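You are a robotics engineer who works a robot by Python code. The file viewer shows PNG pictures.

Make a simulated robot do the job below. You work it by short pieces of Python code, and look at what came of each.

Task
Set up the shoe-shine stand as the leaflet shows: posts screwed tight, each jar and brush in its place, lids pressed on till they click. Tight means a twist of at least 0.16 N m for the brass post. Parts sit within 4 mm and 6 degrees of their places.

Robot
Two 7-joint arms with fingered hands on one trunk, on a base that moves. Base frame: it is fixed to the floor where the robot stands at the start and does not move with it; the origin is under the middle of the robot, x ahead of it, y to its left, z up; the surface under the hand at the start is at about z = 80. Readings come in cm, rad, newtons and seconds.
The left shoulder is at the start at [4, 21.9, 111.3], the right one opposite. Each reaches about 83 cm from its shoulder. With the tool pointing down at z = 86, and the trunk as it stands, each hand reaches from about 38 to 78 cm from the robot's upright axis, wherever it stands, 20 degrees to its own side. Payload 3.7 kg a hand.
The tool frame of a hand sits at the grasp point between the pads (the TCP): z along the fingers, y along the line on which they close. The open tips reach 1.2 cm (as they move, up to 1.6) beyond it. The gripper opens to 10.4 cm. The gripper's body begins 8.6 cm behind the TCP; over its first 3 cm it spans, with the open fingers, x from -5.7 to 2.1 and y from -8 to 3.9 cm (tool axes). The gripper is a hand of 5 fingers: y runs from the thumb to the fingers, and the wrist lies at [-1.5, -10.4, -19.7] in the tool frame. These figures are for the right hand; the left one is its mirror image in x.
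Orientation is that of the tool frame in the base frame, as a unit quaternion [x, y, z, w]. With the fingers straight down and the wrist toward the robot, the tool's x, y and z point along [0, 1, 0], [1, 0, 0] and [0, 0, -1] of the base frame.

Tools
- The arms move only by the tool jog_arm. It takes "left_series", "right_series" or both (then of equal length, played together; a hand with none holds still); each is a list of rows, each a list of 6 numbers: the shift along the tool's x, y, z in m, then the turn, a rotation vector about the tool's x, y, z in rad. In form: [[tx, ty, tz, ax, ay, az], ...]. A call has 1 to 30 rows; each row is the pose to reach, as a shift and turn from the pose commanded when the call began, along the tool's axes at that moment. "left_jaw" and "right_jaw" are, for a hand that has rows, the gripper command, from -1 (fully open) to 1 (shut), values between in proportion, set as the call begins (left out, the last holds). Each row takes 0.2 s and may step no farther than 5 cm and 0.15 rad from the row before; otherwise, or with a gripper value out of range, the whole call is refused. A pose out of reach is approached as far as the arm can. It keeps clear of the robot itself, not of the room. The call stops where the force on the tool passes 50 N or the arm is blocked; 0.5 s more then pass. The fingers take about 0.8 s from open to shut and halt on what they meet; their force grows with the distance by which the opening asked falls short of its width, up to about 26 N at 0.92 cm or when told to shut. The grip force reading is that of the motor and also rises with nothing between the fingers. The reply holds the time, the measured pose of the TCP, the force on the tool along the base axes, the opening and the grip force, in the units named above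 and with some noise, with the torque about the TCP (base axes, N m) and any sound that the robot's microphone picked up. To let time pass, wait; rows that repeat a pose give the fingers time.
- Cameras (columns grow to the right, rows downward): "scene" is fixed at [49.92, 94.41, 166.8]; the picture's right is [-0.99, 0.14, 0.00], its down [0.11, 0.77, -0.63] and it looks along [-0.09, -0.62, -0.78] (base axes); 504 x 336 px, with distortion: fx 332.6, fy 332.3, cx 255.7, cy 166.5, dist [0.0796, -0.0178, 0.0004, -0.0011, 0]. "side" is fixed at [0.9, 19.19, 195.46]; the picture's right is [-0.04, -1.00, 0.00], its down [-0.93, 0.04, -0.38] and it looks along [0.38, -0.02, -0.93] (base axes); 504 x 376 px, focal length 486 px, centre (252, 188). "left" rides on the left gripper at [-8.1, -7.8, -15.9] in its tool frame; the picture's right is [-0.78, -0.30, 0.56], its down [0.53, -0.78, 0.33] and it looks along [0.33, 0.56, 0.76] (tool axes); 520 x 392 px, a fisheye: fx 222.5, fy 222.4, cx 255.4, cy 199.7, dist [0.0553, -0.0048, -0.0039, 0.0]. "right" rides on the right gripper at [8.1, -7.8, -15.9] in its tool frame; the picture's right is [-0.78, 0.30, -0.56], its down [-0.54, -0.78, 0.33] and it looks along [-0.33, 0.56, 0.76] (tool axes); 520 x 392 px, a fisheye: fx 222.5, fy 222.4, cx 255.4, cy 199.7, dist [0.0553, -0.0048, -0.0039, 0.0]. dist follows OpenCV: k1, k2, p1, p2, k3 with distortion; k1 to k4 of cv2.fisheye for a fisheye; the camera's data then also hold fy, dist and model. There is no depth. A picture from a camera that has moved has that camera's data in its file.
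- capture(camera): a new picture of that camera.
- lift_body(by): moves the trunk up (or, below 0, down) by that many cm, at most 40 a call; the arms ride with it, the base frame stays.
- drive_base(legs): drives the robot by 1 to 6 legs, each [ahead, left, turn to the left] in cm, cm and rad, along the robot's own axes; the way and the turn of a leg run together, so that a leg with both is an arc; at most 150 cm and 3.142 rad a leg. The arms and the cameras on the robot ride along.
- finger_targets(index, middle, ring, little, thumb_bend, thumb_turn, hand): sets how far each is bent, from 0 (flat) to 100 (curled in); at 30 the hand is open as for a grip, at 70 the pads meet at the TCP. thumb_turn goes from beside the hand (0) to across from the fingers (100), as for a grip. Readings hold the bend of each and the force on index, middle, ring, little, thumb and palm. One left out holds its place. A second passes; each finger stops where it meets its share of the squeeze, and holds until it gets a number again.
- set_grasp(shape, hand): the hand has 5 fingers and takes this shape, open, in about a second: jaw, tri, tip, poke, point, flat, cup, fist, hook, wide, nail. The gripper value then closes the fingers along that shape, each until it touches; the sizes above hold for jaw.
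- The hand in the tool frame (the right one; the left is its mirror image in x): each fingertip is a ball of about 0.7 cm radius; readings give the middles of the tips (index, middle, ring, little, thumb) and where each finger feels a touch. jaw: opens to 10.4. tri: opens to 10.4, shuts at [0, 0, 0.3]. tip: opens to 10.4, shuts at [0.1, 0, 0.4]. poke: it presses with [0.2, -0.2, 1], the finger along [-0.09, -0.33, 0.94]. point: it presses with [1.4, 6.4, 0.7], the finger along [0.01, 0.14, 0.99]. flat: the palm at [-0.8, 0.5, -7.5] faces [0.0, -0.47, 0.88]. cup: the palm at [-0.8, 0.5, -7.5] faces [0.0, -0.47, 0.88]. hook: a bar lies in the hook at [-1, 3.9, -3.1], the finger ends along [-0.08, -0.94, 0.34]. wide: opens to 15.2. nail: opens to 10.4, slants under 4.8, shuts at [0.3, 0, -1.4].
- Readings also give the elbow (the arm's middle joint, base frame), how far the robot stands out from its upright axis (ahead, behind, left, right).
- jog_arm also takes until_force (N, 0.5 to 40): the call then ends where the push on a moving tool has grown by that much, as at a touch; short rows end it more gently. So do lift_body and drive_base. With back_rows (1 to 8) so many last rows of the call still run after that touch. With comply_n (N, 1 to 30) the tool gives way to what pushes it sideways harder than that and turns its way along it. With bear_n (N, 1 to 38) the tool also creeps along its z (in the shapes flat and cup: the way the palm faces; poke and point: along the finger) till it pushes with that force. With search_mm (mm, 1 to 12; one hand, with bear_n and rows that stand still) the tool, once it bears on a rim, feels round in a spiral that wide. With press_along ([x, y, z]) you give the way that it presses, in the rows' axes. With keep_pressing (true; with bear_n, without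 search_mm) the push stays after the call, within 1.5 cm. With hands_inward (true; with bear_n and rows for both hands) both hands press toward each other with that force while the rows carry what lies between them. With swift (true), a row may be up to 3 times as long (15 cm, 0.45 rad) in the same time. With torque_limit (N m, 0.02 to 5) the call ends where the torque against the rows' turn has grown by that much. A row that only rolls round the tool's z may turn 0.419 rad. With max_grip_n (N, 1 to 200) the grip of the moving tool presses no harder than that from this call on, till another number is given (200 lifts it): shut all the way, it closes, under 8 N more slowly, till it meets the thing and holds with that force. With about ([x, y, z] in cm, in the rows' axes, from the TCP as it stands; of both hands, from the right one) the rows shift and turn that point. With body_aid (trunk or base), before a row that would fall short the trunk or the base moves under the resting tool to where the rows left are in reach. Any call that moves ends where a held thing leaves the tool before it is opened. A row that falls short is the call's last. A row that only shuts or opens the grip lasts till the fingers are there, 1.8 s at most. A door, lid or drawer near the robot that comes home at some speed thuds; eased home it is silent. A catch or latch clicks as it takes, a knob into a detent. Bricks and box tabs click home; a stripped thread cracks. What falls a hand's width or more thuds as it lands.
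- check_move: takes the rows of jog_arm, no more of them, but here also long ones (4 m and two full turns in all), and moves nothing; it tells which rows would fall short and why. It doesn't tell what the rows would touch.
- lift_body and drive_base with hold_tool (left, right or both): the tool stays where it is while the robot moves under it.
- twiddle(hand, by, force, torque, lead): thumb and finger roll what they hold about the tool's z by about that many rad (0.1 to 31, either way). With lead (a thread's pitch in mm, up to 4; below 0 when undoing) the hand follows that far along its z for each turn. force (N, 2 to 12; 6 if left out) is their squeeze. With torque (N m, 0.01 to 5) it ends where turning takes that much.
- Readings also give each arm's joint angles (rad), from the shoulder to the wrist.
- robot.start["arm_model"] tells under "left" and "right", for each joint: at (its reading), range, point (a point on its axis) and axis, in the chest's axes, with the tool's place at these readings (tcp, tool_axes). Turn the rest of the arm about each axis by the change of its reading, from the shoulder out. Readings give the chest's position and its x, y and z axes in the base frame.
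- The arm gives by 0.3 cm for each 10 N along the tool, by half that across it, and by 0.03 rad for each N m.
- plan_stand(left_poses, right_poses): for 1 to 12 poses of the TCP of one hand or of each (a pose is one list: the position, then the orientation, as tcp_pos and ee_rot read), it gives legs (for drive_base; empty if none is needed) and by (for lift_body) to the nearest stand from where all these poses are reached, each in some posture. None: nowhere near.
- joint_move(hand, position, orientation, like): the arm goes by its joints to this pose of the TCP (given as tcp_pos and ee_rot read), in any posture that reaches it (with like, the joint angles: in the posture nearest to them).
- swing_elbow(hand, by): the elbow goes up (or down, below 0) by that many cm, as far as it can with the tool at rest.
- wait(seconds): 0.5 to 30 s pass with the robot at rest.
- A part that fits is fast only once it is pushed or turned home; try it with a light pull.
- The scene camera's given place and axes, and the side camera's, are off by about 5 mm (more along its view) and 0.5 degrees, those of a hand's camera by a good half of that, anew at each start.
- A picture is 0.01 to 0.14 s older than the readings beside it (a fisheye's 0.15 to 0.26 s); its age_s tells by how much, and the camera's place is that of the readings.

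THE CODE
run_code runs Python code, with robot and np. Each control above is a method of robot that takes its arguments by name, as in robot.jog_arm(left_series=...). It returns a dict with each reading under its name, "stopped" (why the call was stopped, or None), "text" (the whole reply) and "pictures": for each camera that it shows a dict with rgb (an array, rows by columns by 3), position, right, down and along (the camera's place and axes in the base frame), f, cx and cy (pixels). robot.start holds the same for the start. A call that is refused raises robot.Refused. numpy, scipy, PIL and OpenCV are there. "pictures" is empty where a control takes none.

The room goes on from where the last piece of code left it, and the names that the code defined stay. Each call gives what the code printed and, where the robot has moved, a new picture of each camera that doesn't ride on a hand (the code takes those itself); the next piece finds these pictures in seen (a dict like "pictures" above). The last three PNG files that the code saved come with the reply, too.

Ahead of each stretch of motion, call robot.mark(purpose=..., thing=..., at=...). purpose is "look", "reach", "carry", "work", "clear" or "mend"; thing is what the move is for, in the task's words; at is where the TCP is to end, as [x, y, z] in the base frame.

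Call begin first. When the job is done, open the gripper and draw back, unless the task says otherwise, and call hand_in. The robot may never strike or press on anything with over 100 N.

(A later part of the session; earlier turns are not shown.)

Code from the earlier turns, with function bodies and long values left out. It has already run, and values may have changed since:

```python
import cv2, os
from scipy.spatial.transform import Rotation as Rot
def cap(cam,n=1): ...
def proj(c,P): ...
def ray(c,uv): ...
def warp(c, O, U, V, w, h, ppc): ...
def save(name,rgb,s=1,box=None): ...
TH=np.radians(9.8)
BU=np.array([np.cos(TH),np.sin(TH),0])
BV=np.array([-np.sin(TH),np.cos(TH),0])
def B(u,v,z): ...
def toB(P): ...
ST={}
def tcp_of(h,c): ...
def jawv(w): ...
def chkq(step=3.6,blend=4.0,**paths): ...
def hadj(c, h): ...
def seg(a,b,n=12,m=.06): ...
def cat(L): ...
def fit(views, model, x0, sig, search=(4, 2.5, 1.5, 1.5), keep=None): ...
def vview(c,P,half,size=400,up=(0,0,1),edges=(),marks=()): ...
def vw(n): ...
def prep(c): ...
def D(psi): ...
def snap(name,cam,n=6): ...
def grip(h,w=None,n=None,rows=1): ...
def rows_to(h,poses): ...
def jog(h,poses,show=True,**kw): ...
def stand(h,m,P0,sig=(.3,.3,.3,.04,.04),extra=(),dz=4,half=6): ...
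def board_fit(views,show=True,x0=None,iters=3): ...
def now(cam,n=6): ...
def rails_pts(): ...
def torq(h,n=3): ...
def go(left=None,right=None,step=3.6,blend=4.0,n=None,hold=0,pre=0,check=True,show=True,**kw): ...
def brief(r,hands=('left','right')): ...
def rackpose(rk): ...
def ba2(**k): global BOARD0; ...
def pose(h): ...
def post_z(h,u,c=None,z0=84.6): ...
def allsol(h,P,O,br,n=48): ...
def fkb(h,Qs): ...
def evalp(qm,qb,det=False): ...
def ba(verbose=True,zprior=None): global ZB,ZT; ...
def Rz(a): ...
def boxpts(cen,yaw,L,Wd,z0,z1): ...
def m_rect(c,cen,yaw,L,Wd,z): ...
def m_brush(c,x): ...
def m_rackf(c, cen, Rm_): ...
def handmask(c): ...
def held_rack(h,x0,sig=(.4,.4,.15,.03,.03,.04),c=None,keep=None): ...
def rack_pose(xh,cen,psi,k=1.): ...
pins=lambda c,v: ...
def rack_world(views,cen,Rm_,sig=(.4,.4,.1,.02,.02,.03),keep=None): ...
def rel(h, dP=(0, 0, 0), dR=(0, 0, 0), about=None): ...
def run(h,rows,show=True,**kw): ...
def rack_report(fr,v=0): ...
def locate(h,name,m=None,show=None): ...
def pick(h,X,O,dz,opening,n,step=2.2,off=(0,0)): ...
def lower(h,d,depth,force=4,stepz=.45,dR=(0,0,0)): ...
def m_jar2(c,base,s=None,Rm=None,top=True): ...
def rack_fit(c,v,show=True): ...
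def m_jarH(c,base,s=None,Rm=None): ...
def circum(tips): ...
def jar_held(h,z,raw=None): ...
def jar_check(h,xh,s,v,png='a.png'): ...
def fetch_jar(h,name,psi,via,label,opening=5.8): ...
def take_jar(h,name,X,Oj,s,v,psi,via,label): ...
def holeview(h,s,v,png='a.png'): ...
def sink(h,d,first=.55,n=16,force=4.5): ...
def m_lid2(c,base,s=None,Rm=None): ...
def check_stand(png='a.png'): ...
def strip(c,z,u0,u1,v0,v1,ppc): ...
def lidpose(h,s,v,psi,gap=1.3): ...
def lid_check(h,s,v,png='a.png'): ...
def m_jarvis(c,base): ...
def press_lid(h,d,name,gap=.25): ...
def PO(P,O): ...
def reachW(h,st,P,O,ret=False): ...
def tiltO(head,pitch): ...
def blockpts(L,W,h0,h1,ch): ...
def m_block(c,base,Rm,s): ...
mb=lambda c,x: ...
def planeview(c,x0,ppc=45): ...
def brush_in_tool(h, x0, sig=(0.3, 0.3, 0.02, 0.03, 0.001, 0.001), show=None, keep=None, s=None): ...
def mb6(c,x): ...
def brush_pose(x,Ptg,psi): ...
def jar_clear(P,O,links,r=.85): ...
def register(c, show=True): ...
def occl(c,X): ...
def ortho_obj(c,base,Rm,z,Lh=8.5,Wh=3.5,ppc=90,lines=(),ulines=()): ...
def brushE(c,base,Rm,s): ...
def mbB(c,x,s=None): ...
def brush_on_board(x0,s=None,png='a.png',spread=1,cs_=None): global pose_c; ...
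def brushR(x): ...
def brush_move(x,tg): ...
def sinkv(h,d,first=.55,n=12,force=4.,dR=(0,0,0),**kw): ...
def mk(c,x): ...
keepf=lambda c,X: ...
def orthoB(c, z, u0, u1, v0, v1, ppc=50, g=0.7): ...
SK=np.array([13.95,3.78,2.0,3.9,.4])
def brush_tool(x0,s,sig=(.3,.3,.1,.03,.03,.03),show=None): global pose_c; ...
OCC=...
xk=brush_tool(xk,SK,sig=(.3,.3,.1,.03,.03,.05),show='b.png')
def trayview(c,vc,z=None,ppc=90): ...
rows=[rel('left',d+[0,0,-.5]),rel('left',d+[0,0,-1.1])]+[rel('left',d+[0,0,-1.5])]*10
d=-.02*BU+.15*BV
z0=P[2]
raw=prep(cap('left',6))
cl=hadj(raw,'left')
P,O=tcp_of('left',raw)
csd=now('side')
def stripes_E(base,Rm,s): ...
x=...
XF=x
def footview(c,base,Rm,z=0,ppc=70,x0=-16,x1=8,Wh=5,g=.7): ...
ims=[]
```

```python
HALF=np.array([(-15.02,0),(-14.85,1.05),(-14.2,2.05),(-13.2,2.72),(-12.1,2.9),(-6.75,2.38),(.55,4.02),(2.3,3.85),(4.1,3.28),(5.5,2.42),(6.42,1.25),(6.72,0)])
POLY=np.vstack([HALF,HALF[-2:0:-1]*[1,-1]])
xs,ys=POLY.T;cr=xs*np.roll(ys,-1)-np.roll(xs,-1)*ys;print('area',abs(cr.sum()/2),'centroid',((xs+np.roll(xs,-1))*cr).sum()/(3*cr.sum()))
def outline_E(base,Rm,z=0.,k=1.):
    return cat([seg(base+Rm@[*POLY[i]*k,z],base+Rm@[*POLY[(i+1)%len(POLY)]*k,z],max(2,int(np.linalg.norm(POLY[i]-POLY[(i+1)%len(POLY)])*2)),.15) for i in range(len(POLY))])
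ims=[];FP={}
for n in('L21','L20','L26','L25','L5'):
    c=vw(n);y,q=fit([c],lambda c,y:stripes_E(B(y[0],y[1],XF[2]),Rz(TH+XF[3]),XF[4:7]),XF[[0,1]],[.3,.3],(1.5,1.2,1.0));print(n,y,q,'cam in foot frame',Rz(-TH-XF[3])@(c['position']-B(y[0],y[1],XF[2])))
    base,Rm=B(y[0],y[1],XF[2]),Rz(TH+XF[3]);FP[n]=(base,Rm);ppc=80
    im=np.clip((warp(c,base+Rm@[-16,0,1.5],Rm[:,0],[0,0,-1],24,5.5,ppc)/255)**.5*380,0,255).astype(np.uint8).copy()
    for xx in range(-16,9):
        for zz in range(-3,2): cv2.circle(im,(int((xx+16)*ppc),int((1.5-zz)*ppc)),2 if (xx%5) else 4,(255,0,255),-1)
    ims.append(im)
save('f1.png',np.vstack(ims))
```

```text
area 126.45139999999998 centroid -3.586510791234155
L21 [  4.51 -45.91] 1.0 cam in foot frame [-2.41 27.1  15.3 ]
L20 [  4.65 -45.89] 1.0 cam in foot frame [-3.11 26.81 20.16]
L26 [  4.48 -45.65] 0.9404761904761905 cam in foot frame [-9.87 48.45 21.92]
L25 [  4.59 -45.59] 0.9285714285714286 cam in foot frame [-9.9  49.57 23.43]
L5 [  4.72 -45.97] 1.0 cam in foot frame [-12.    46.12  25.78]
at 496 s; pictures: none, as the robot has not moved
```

View /workdir/runs/start0/f1.png

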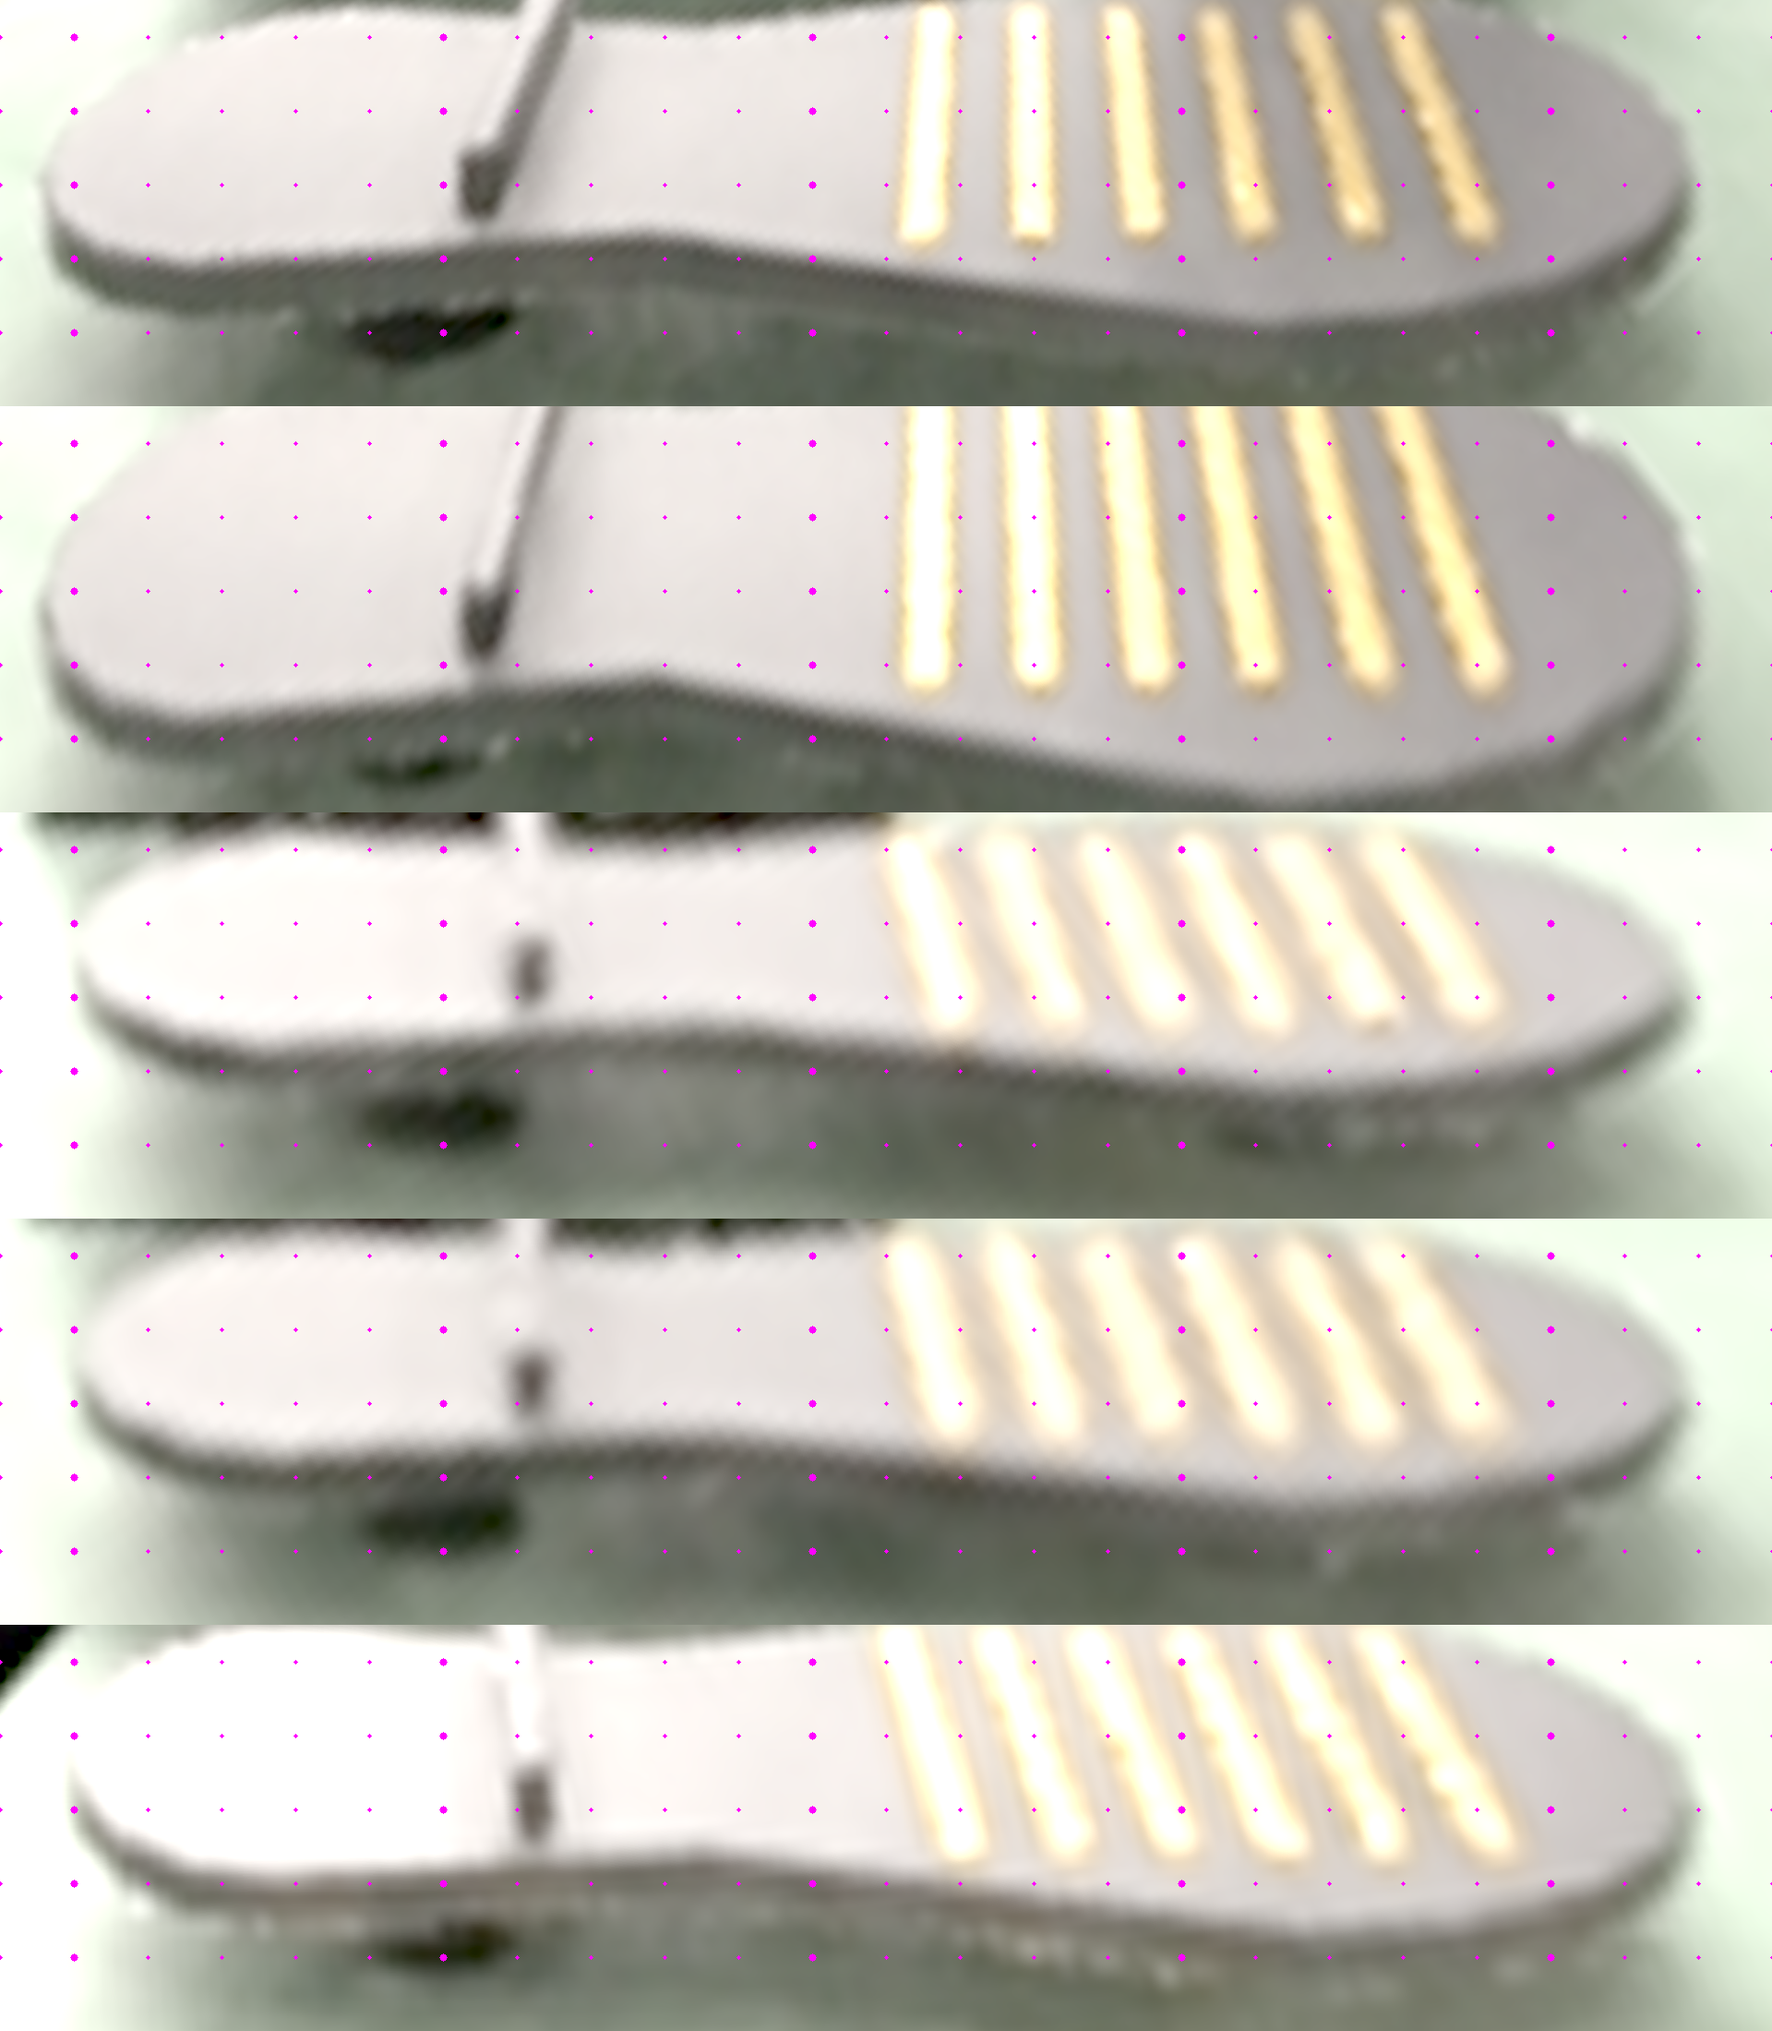

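```python
ims=[]
for n in('L21','L20','L26','L25','L5'):
    c=vw(n);base,Rm=FP[n];cam=Rm.T@(c['position']-base)
    def ms(c,x):
        a0=np.arctan2(cam[1],cam[0]-x[0]);a=a0+np.linspace(-1,1,21)*(1.3 if n!='L20' else .8)
        X=np.c_[x[0]+x[1]*np.cos(a),x[1]*np.sin(a),0*a+x[2]];return X@Rm.T+base,np.c_[-np.sin(a),np.cos(a),0*a]@Rm.T
    x,q=fit([c],ms,[-10.1,1.12,-2.2],[.3,.1,.15],(2,1.5,1.2));print(n,x,q)
    ims.append(np.clip((vview(c,base+Rm@[-10.1,0,-1.5],3,380,edges=[ms(c,x)])/255)**.5*420,0,255))
save('f2.png',np.hstack(ims))
save('f3.png',np.hstack([np.clip(vw('R21')['rgb'][10:160,120:290]*1.4,0,255),np.clip(vw('R20')['rgb'][40:190,105:275]*1.4,0,255)]),5.5)
```

```text
L21 [-10.06   1.1   -2.13] 0.38095238095238093
L20 [-10.05   1.15  -2.27] 0.8571428571428571
L26 [-10.05   1.18  -2.37] 0.14285714285714285
L25 [-10.04   1.19  -2.43] 1.0
L5 [-10.24   1.09  -2.1 ] 0.6666666666666666
at 496 s; pictures: f2.png, f3.png
```

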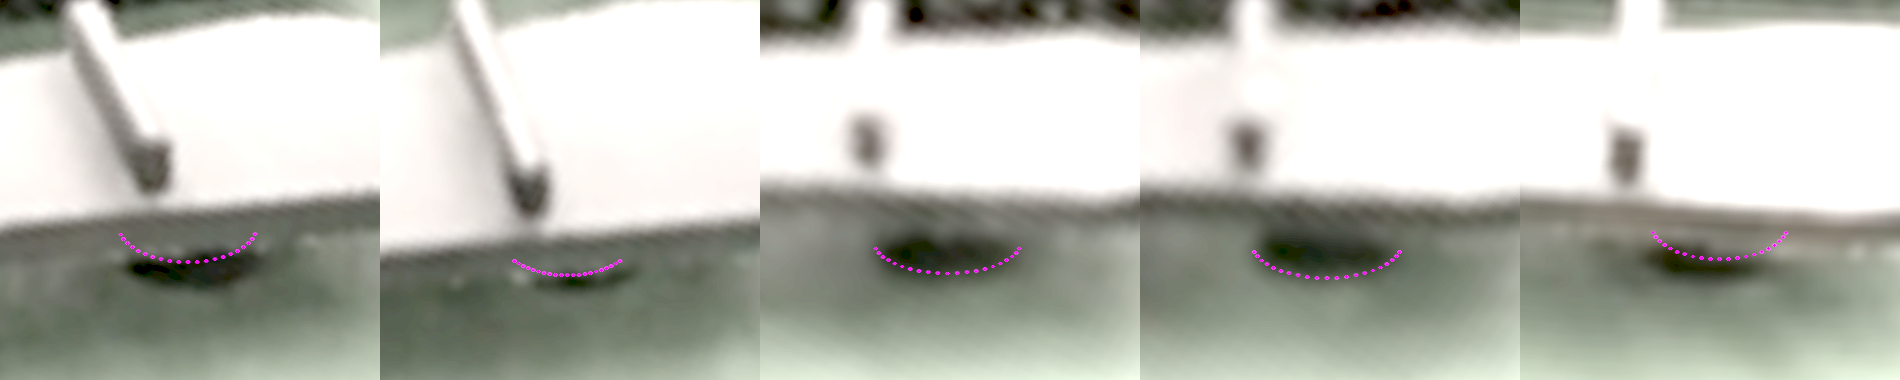

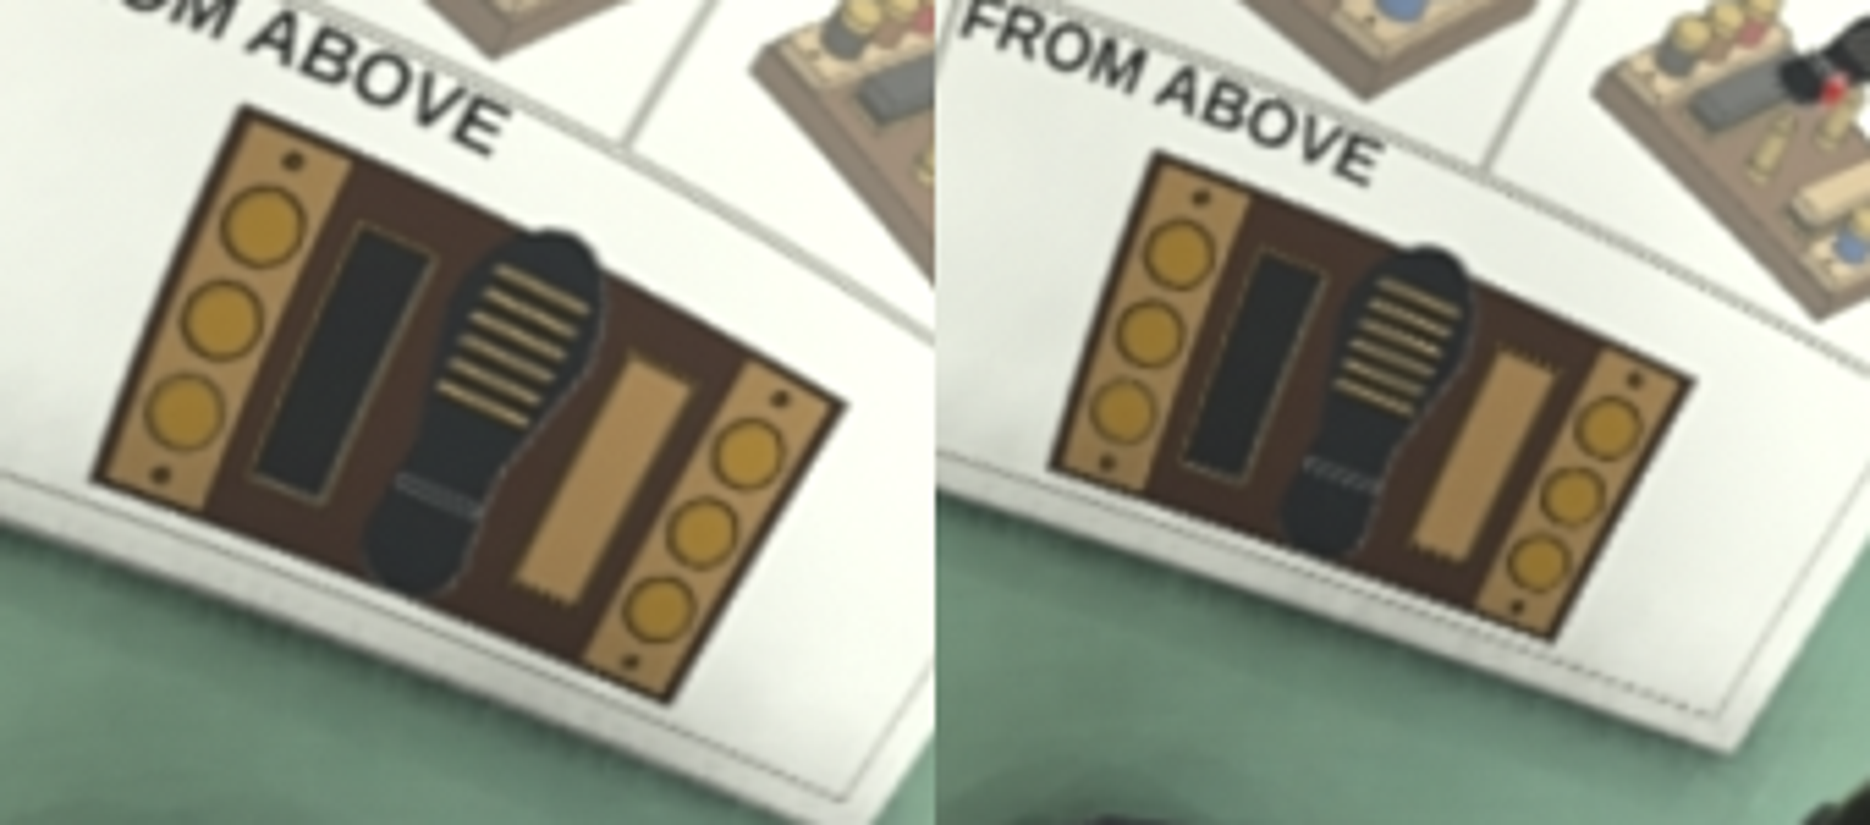

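```python
c=vw('R21');pins=np.array([(293,160),(781,398),(630,662),(161,474)]);uv=(pins+.5)/5.5-.5+[120,10]
lids_=np.array([(263,227),(222,321),(183,412),(748,455),(702,533),(659,609)]);uv=np.vstack([uv,(lids_+.5)/5.5-.5+[120,10]])
tgt=np.array([(8.85,14.4),(8.85,-14.4),(-8.85,-14.4),(-8.85,14.4)]+[(s,v) for v in(14.4,-14.4) for s in(5.19,0,-5.19)])
Rc=np.array([c['right'],c['down'],c['along']]);d=np.array([Rc@ray(c,p) for p in uv]);nn=d[:,:2]/d[:,2:]
H,_=cv2.findHomography(tgt.astype(np.float64),nn);print(np.round(cv2.perspectiveTransform(nn[None],np.linalg.inv(H))[0]-tgt,2).T)
ppc=60;U,V=np.meshgrid(np.arange(-13,13,1/ppc),np.arange(7,-7,-1/ppc))
q_=cv2.perspectiveTransform(np.c_[U.ravel(),V.ravel()][None],H)[0];X=np.c_[q_,np.ones(len(q_))]@Rc*20+c['position']
p=proj(c,X).astype(np.float32).reshape(*U.shape,2);im=np.clip(cv2.remap(np.asarray(c['rgb'],np.float32),p[...,0],p[...,1],cv2.INTER_CUBIC)*1.7,0,255)
prof=im[int(5*ppc):int(9*ppc),:,0].mean(0);from scipy.signal import find_peaks
pk,_=find_peaks(prof,prominence=25);print('stripes at u',U[0,pk],'mean',U[0,pk][(U[0,pk]>0)&(U[0,pk]<9)].mean())
im=im.astype(np.uint8).copy()
for x_,y_ in POLY: cv2.circle(im,(int((x_+4.58+13)*ppc),int((7-y_)*ppc)),3,(255,0,255),-1)
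save('f4.png',im)
```

```text
[[ 0.02  0.02  0.01  0.05  0.   -0.03 -0.04 -0.03 -0.03  0.02]
 [ 0.02  0.03 -0.03 -0.01 -0.04 -0.04  0.07 -0.02  0.01  0.  ]]
stripes at u [-11.03   1.28   2.65   4.03   5.38   6.72   8.1 ] mean 4.694444444445325
at 496 s; pictures: f4.png
```

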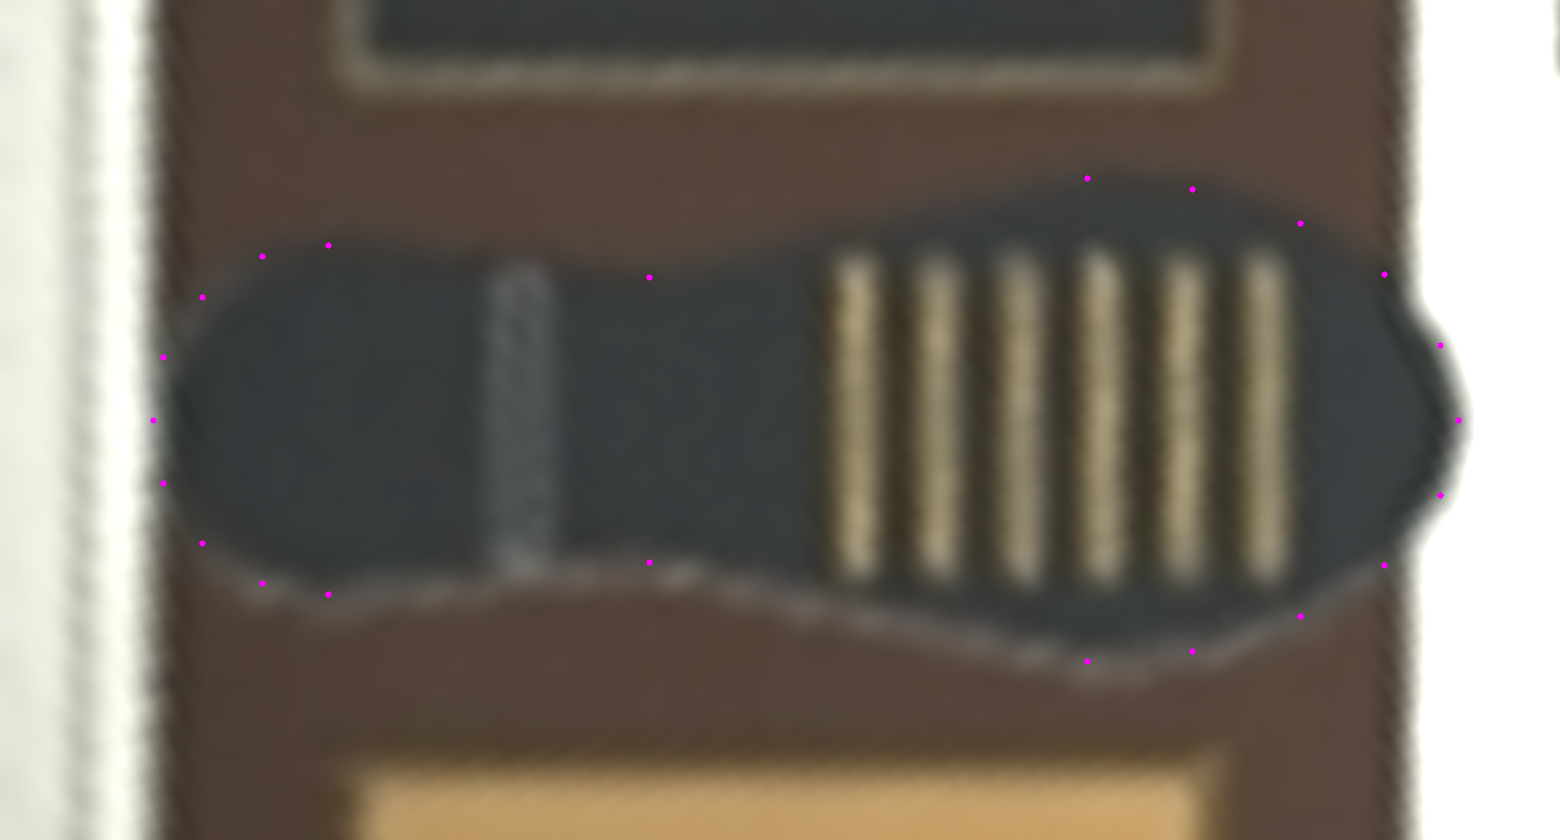

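```python
robot.mark(purpose='clear',thing='black brush',at=pose('left')[0].tolist())
r=grip('left',4.5)
XG=-3.8
Rf=Rz(TH+XF[3]);Fb=B(4.6,-45.75,XF[2]);psf=np.degrees(XF[3])-90;Of=D(psf)
gf=Fb+Rf@[XG,0,0];pl=toB(pose('left')[0]);Ol=pose('left')[1]
Lp=[(B(pl[0],pl[1]-.1,92),Ol),(B(pl[0],pl[1]-.3,98),Ol),(B(1,-32,97),Of),(np.r_[gf[:2],92],Of),(np.r_[gf[:2],87],Of)]
t=chkq(left=Lp,blend=2.8);print(t)
robot.mark(purpose='reach',thing='footrest',at=np.r_[gf[:2],82.4].tolist())
r=go(left=Lp,blend=2.8,hold=1)
snap('L29','left');snap('S29','side');snap('C29','scene')
save('g1.png',vw('L29')['rgb'],2.2)
```

```text
+ left_mean force [0.19, 0.11, 1.03]
left B [ 1.35  7.59 87.02] psi -89.6 z [-0.01  0.04 -1.  ] F [-0.5, 0.5, -0.2] T [0.03, 0.0, -0.05] gap 4.55 ff [0.0, 0.1, 0.1, 0.0, 0.0, 0.0] q [ 1.14  1.59 -1.31  1.83  2.13 -1.21 -1.33]
 tips [[-0.9, 2.92, 0.37], [0.91, 2.99, 0.42], [2.48, -0.6, -5.69], [3.59, -0.87, -6.44], [0.01, -3.12, 0.3]] grip 0.1
every row is in reach
left B [  0.87 -45.43  87.09] psi -91.0 z [ 0.  0. -1.] F [-0.2, -1.0, 0.5] T [0.0, -0.01, 0.02] gap 4.55 ff [0.1, 0.1, 0.0, 0.0, 0.0, 0.1] q [ 1.32  0.18 -1.45  1.61  1.35 -1.01 -0.04]
at 503 s; pictures: scene, side, g1.png
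```

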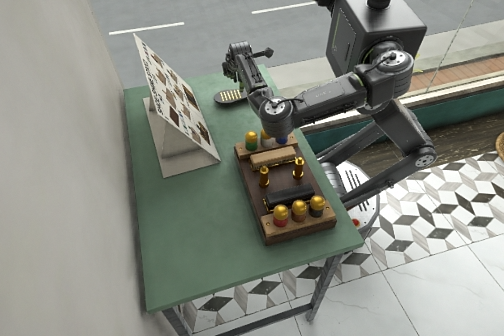

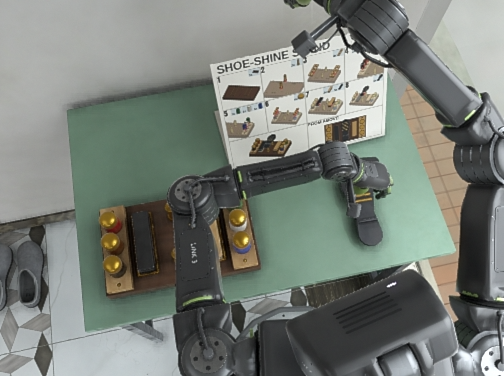

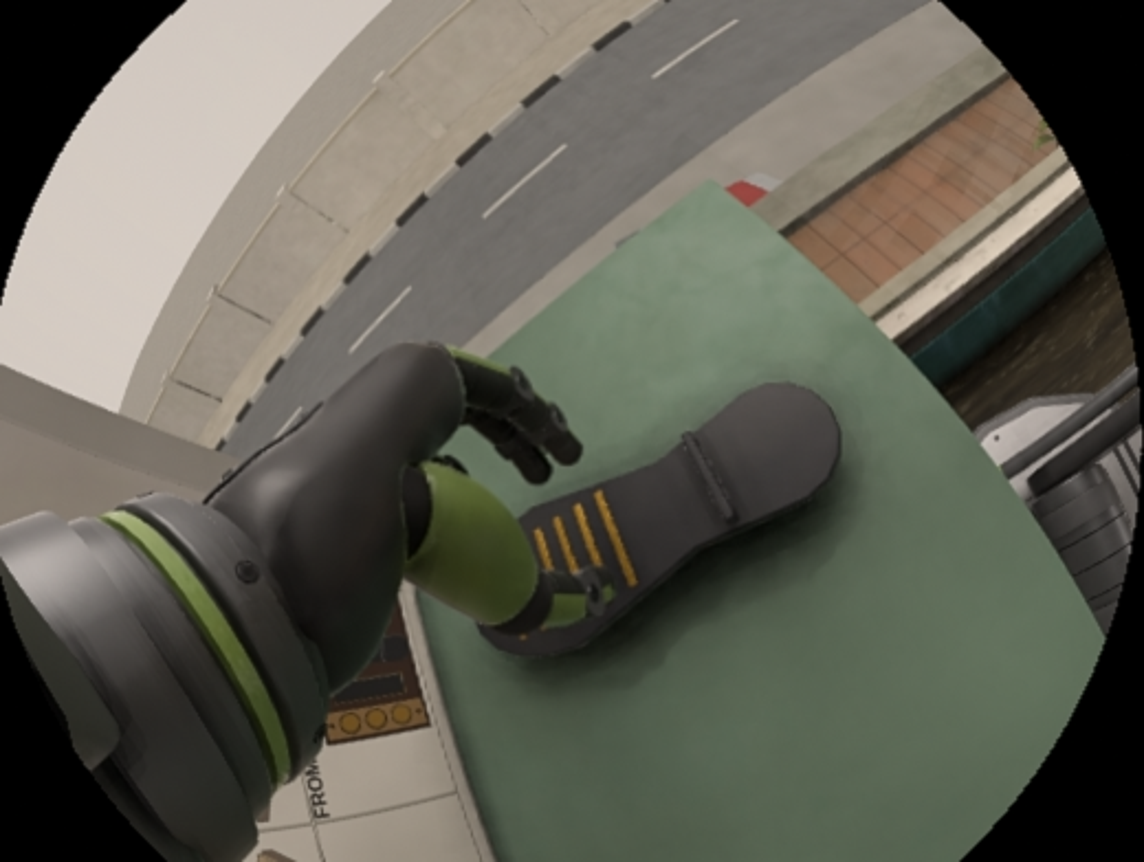

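```python
TF=.68
def footE(c,base,Rm):
    cam=Rm.T@(np.asarray(c['position'])-base);E=[stripes_E(base,Rm,XF[4:7])]
    for i in range(len(POLY)):
        a,b=POLY[i],POLY[(i+1)%len(POLY)];t=b-a;nrm=np.array([-t[1],t[0]]);n=max(2,int(np.linalg.norm(t)*2))
        facing=nrm@(cam[:2]-(a+b)/2)/np.linalg.norm(t)/cam[2]
        E.append(seg(base+Rm@[*a,0],base+Rm@[*b,0],n,.12)) if (facing<=.03 or facing>.3) else E.append(seg(base+Rm@[*a,-TF],base+Rm@[*b,-TF],n,.12))
    return cat(E)
def setOCC():
    global OCC
    t=np.array(ST['left_fingertips']);k=(t[4,1]+2.5);f=(t[0,1]+t[1,1])/2-2.4
    OCC=[((0,-2.8+.2*k,-8),(0,-3.0+.4*k,-5.5),2.3),((0,-3.8+.5*k,-4.5),(0,-3.3+.8*k,-1.6),1.15),((0,-3.3+.8*k,-1.6),tuple(t[4]),1.1),((0,2,-7.5),(1,-6,-14),2.8),((3,1,-6),(3,-6,-14),2.8)]+[((x_,3,-7.5),(x_,4.5+.5*f,-3.5),1.1) for x_ in(-.9,.9)]+[((t[i,0],4.5+.5*f,-3.5),tuple(t[i]),1.1) for i in(0,1)]
def foot_fr(P,O,x): return P+O@x[:3],O@Rot.from_rotvec([x[4],x[5],0]).as_matrix()@Rz(x[3])@np.diag([1,-1,-1.])
def foot_tool(x0,sig=(.3,.3,.3,.03,.003,.003),show=None,search=(3,2,1.5,1.2)):
    global pose_c
    setOCC();raw=prep(cap('left',6));cc=hadj(raw,'left');P,O=pose_c=tcp_of('left',raw)
    mod=lambda c,x:footE(c,*foot_fr(P,O,x))
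    x,q=fit([cc],mod,x0,sig,search,keep=occl);print('foot in tool',x[:3],'yaw,roll,pitch deg',np.degrees(x[3:]),'q %.2f'%q,'top z',(P+O@x[:3])[2])
    if show:
        X,T=mod(cc,x);b_,R_=foot_fr(P,O,x);save(show,np.clip((vview(cc,b_+R_@[-5.5,0,0],12.5,1100,edges=[X[occl(cc,X)]])/255)**.7*300,0,255))
    return x,cc,(P,O)
P,O=pose('left');x0=np.r_[O.T@(Fb-P),0,0,0];print(x0)
xf,cc,_=foot_tool(x0,show='g2.png')
xf,cc,_=foot_tool(xf)
```

```text
[3.73 0.21 4.48 0.   0.   0.  ]
foot in tool [3.65 0.07 4.51] yaw,roll,pitch deg [-0.26  0.02  0.01] q 0.78 top z 82.59281361734675
foot in tool [3.65 0.06 4.5 ] yaw,roll,pitch deg [-0.3   0.04  0.02] q 0.77 top z 82.60251893154167
at 503 s; pictures: g2.png
```

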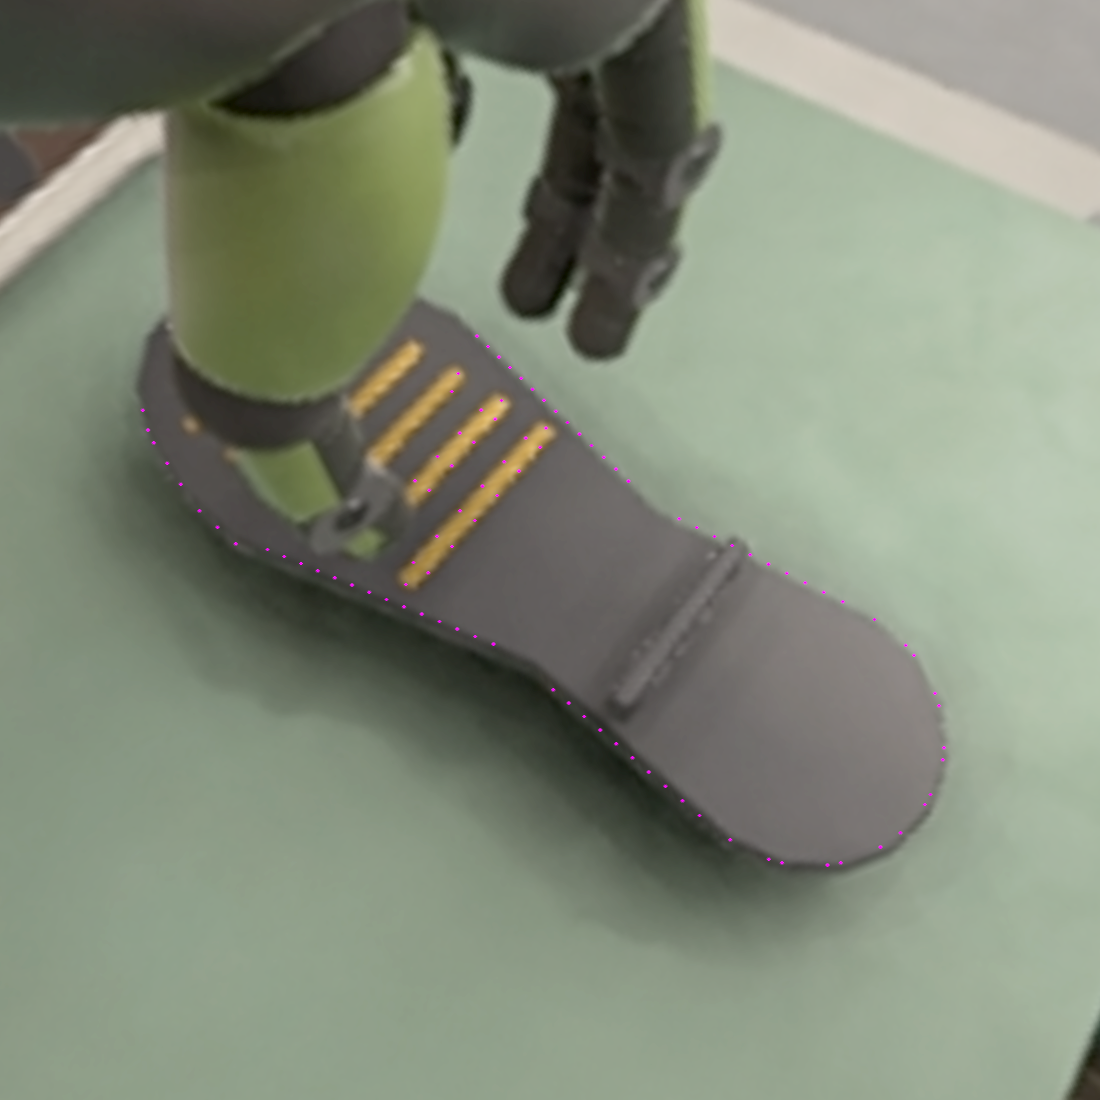

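```python
P,O=pose('left')
On=D(psf+.3*np.degrees(-xf[3]));Fw=P+O@xf[:3]
g=Fw-On@[3.8,-.05,-.05];print(toB(g))
robot.mark(purpose='reach',thing='footrest',at=g.tolist())
r=go(left=[(np.r_[g[:2],85.5],On),(g,On)],step=1.3,blend=1,hold=1,left_jaw=jawv(8.0))
print(r['left_fingertips'])
xf,cc,_=foot_tool([3.8,-.05,-.05,0,0,0],show='g3.png')
```

```text
[  0.72 -45.58  82.55]
left B [  0.81 -45.67  82.4 ] psi -91.0 z [ 0.  0. -1.] F [0.6, 0.3, -0.8] T [-0.04, 0.01, 0.01] gap 8.01 ff [0.1, 0.1, 0.0, 0.0, 0.0, 0.0] q [ 1.26  0.17 -1.51  1.57  1.31 -0.93 -0.07]
[[-0.94, 4.65, 0.39], [0.94, 4.72, 0.33], [2.49, -0.65, -5.53], [3.61, -0.82, -6.21], [-0.05, -4.73, 0.33]]
foot in tool [ 3.68 -0.16 -0.07] yaw,roll,pitch deg [-0.08  0.01 -0.01] q 0.74 top z 82.49708133062407
at 504 s; pictures: scene, side, g3.png
```

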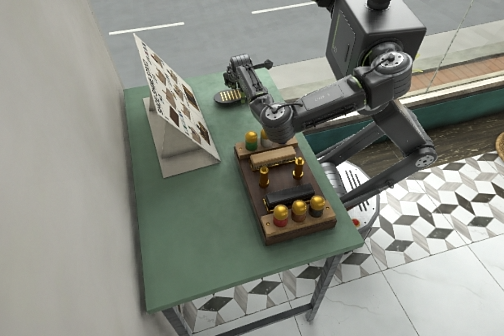

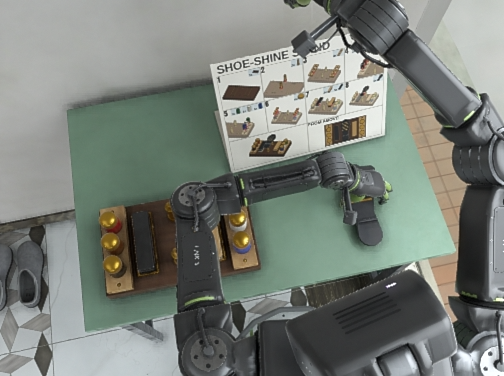

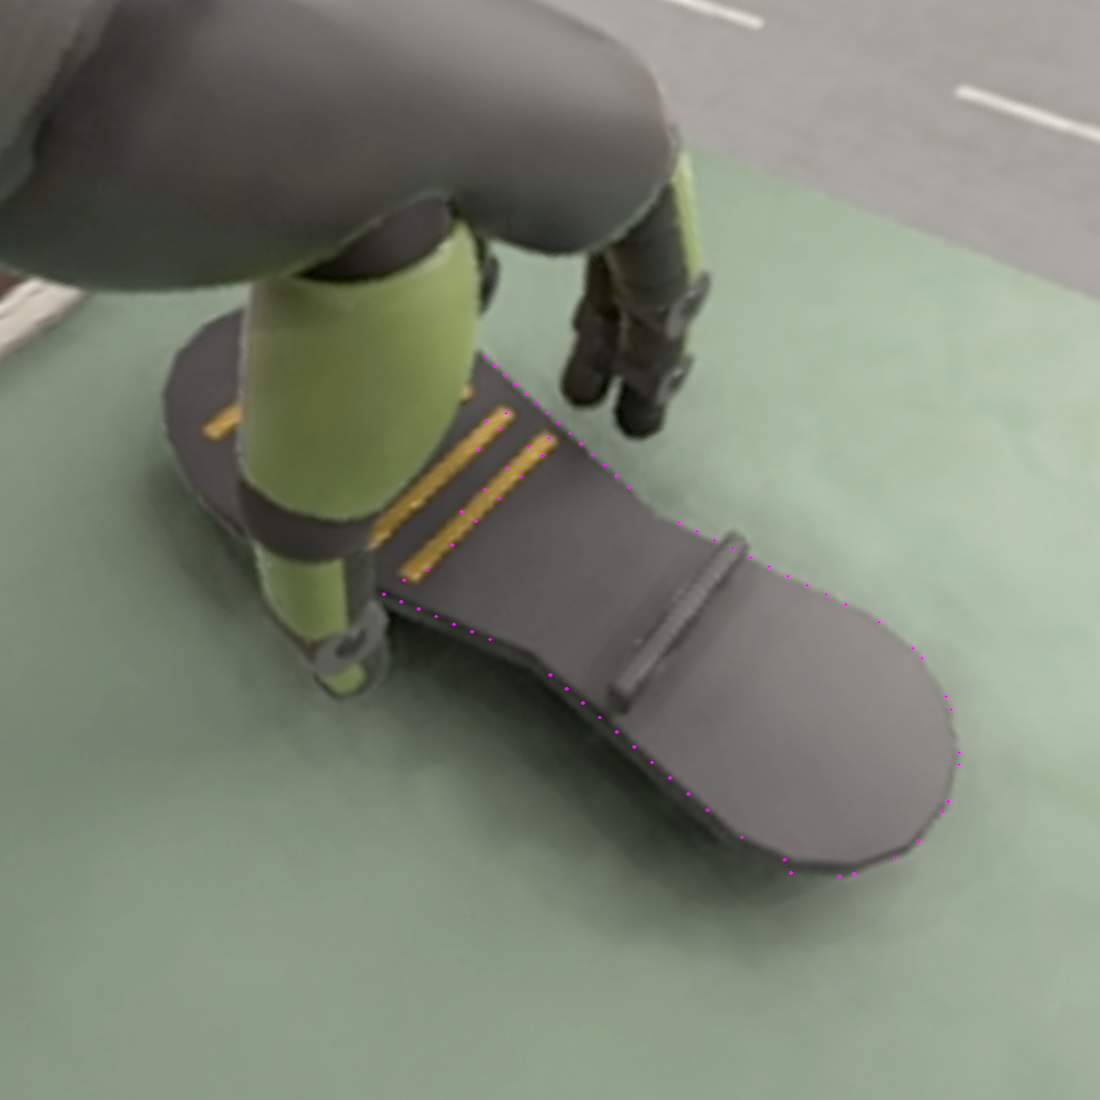

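```python
r=run('left',[[0,-.0005,0,0,0,0]]*5,left_jaw=1,max_grip_n=26);print(r['left_fingertips'],r['left_grip_force'])
xf,cc,_=foot_tool(xf,sig=(.3,.3,.2,.03,.03,.02),show='g4.png')
```

```text
+ left_mean force [-0.41, -0.17, -0.12]
 + left_touch [[-0.7, 2.9, 0.33], [1.03, 3.32, 0.4], None, None, [0.08, -3.07, 0.27]]
left B [  0.73 -45.61  82.41] psi -91.0 z [-0.  0. -1.] F [-2.4, 0.6, 0.5] T [0.03, 0.01, 0.02] gap 5.04 ff [12.9, 12.2, 0.1, 0.0, 25.5, 0.0] q [ 1.26  0.18 -1.51  1.57  1.31 -0.93 -0.07]
[[-0.81, 3.25, 0.38], [0.91, 3.69, 0.39], [2.46, -0.7, -6.21], [3.55, -0.8, -6.77], [-0.04, -3.61, 0.34]] 26.1
foot in tool [ 3.8  -0.03 -0.23] yaw,roll,pitch deg [ 0.22  1.1  -0.23] q 0.87 top z 82.65963269617951
at 506 s; pictures: scene, side, g4.png
```

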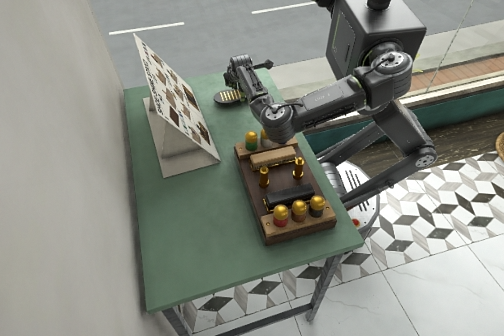

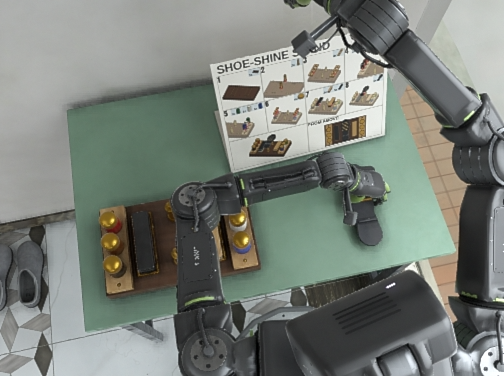

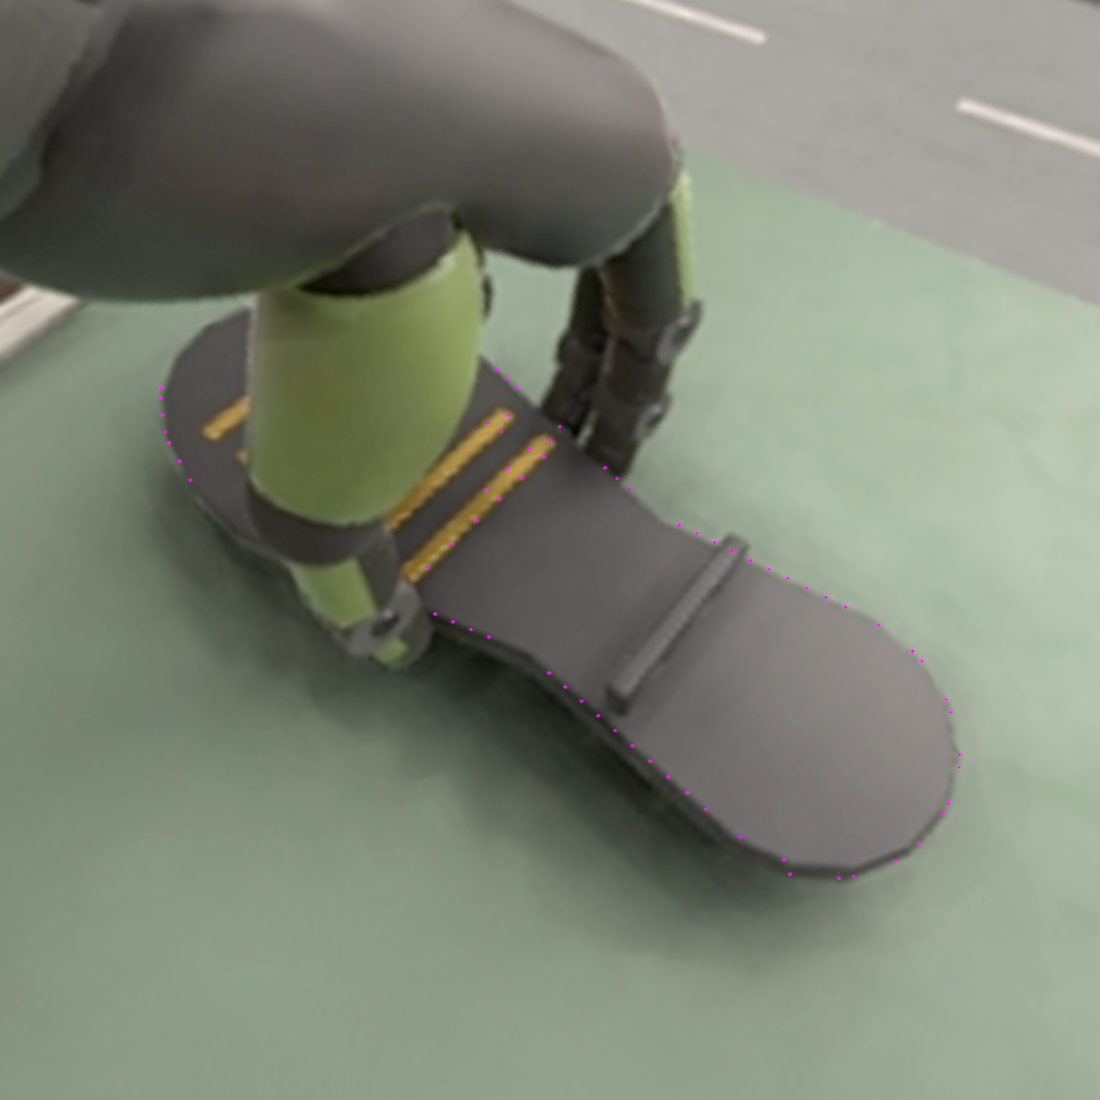

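```python
robot.mark(purpose='carry',thing='footrest',at=B(.85,0,93.3).tolist())
r=run('left',[rel('left',[0,0,z]) for z in(.3,.9,1.6,2.0,2.1,2.1,2.1)]);print(r['left_fingertips'],r['left_grip_force'])
xf,cc,_=foot_tool(xf,sig=(.3,.3,.2,.03,.03,.04),show='g5.png')
```

```text
+ left_mean force [0.25, 0.02, -3.45]
 + left_touch [[-0.75, 2.92, 0.37], [0.98, 3.29, 0.37], None, None, [0.11, -3.06, 0.28]]
left B [  0.74 -45.75  84.69] psi -91.0 z [-0.  0. -1.] F [-0.7, 0.8, -3.9] T [-0.03, -0.04, 0.01] gap 5.02 ff [12.6, 12.1, 0.0, 0.0, 25.0, 0.0] q [ 1.3   0.18 -1.48  1.59  1.33 -0.97 -0.04]
[[-0.81, 3.25, 0.38], [0.91, 3.69, 0.39], [2.5, -0.38, -6.63], [3.66, -0.54, -7.05], [-0.04, -3.61, 0.34]] 26.3
foot in tool [ 3.83  0.   -0.23] yaw,roll,pitch deg [ 0.59  1.61 -0.22] q 0.89 top z 84.90580166600083
at 508 s; pictures: scene, side, g5.png
```

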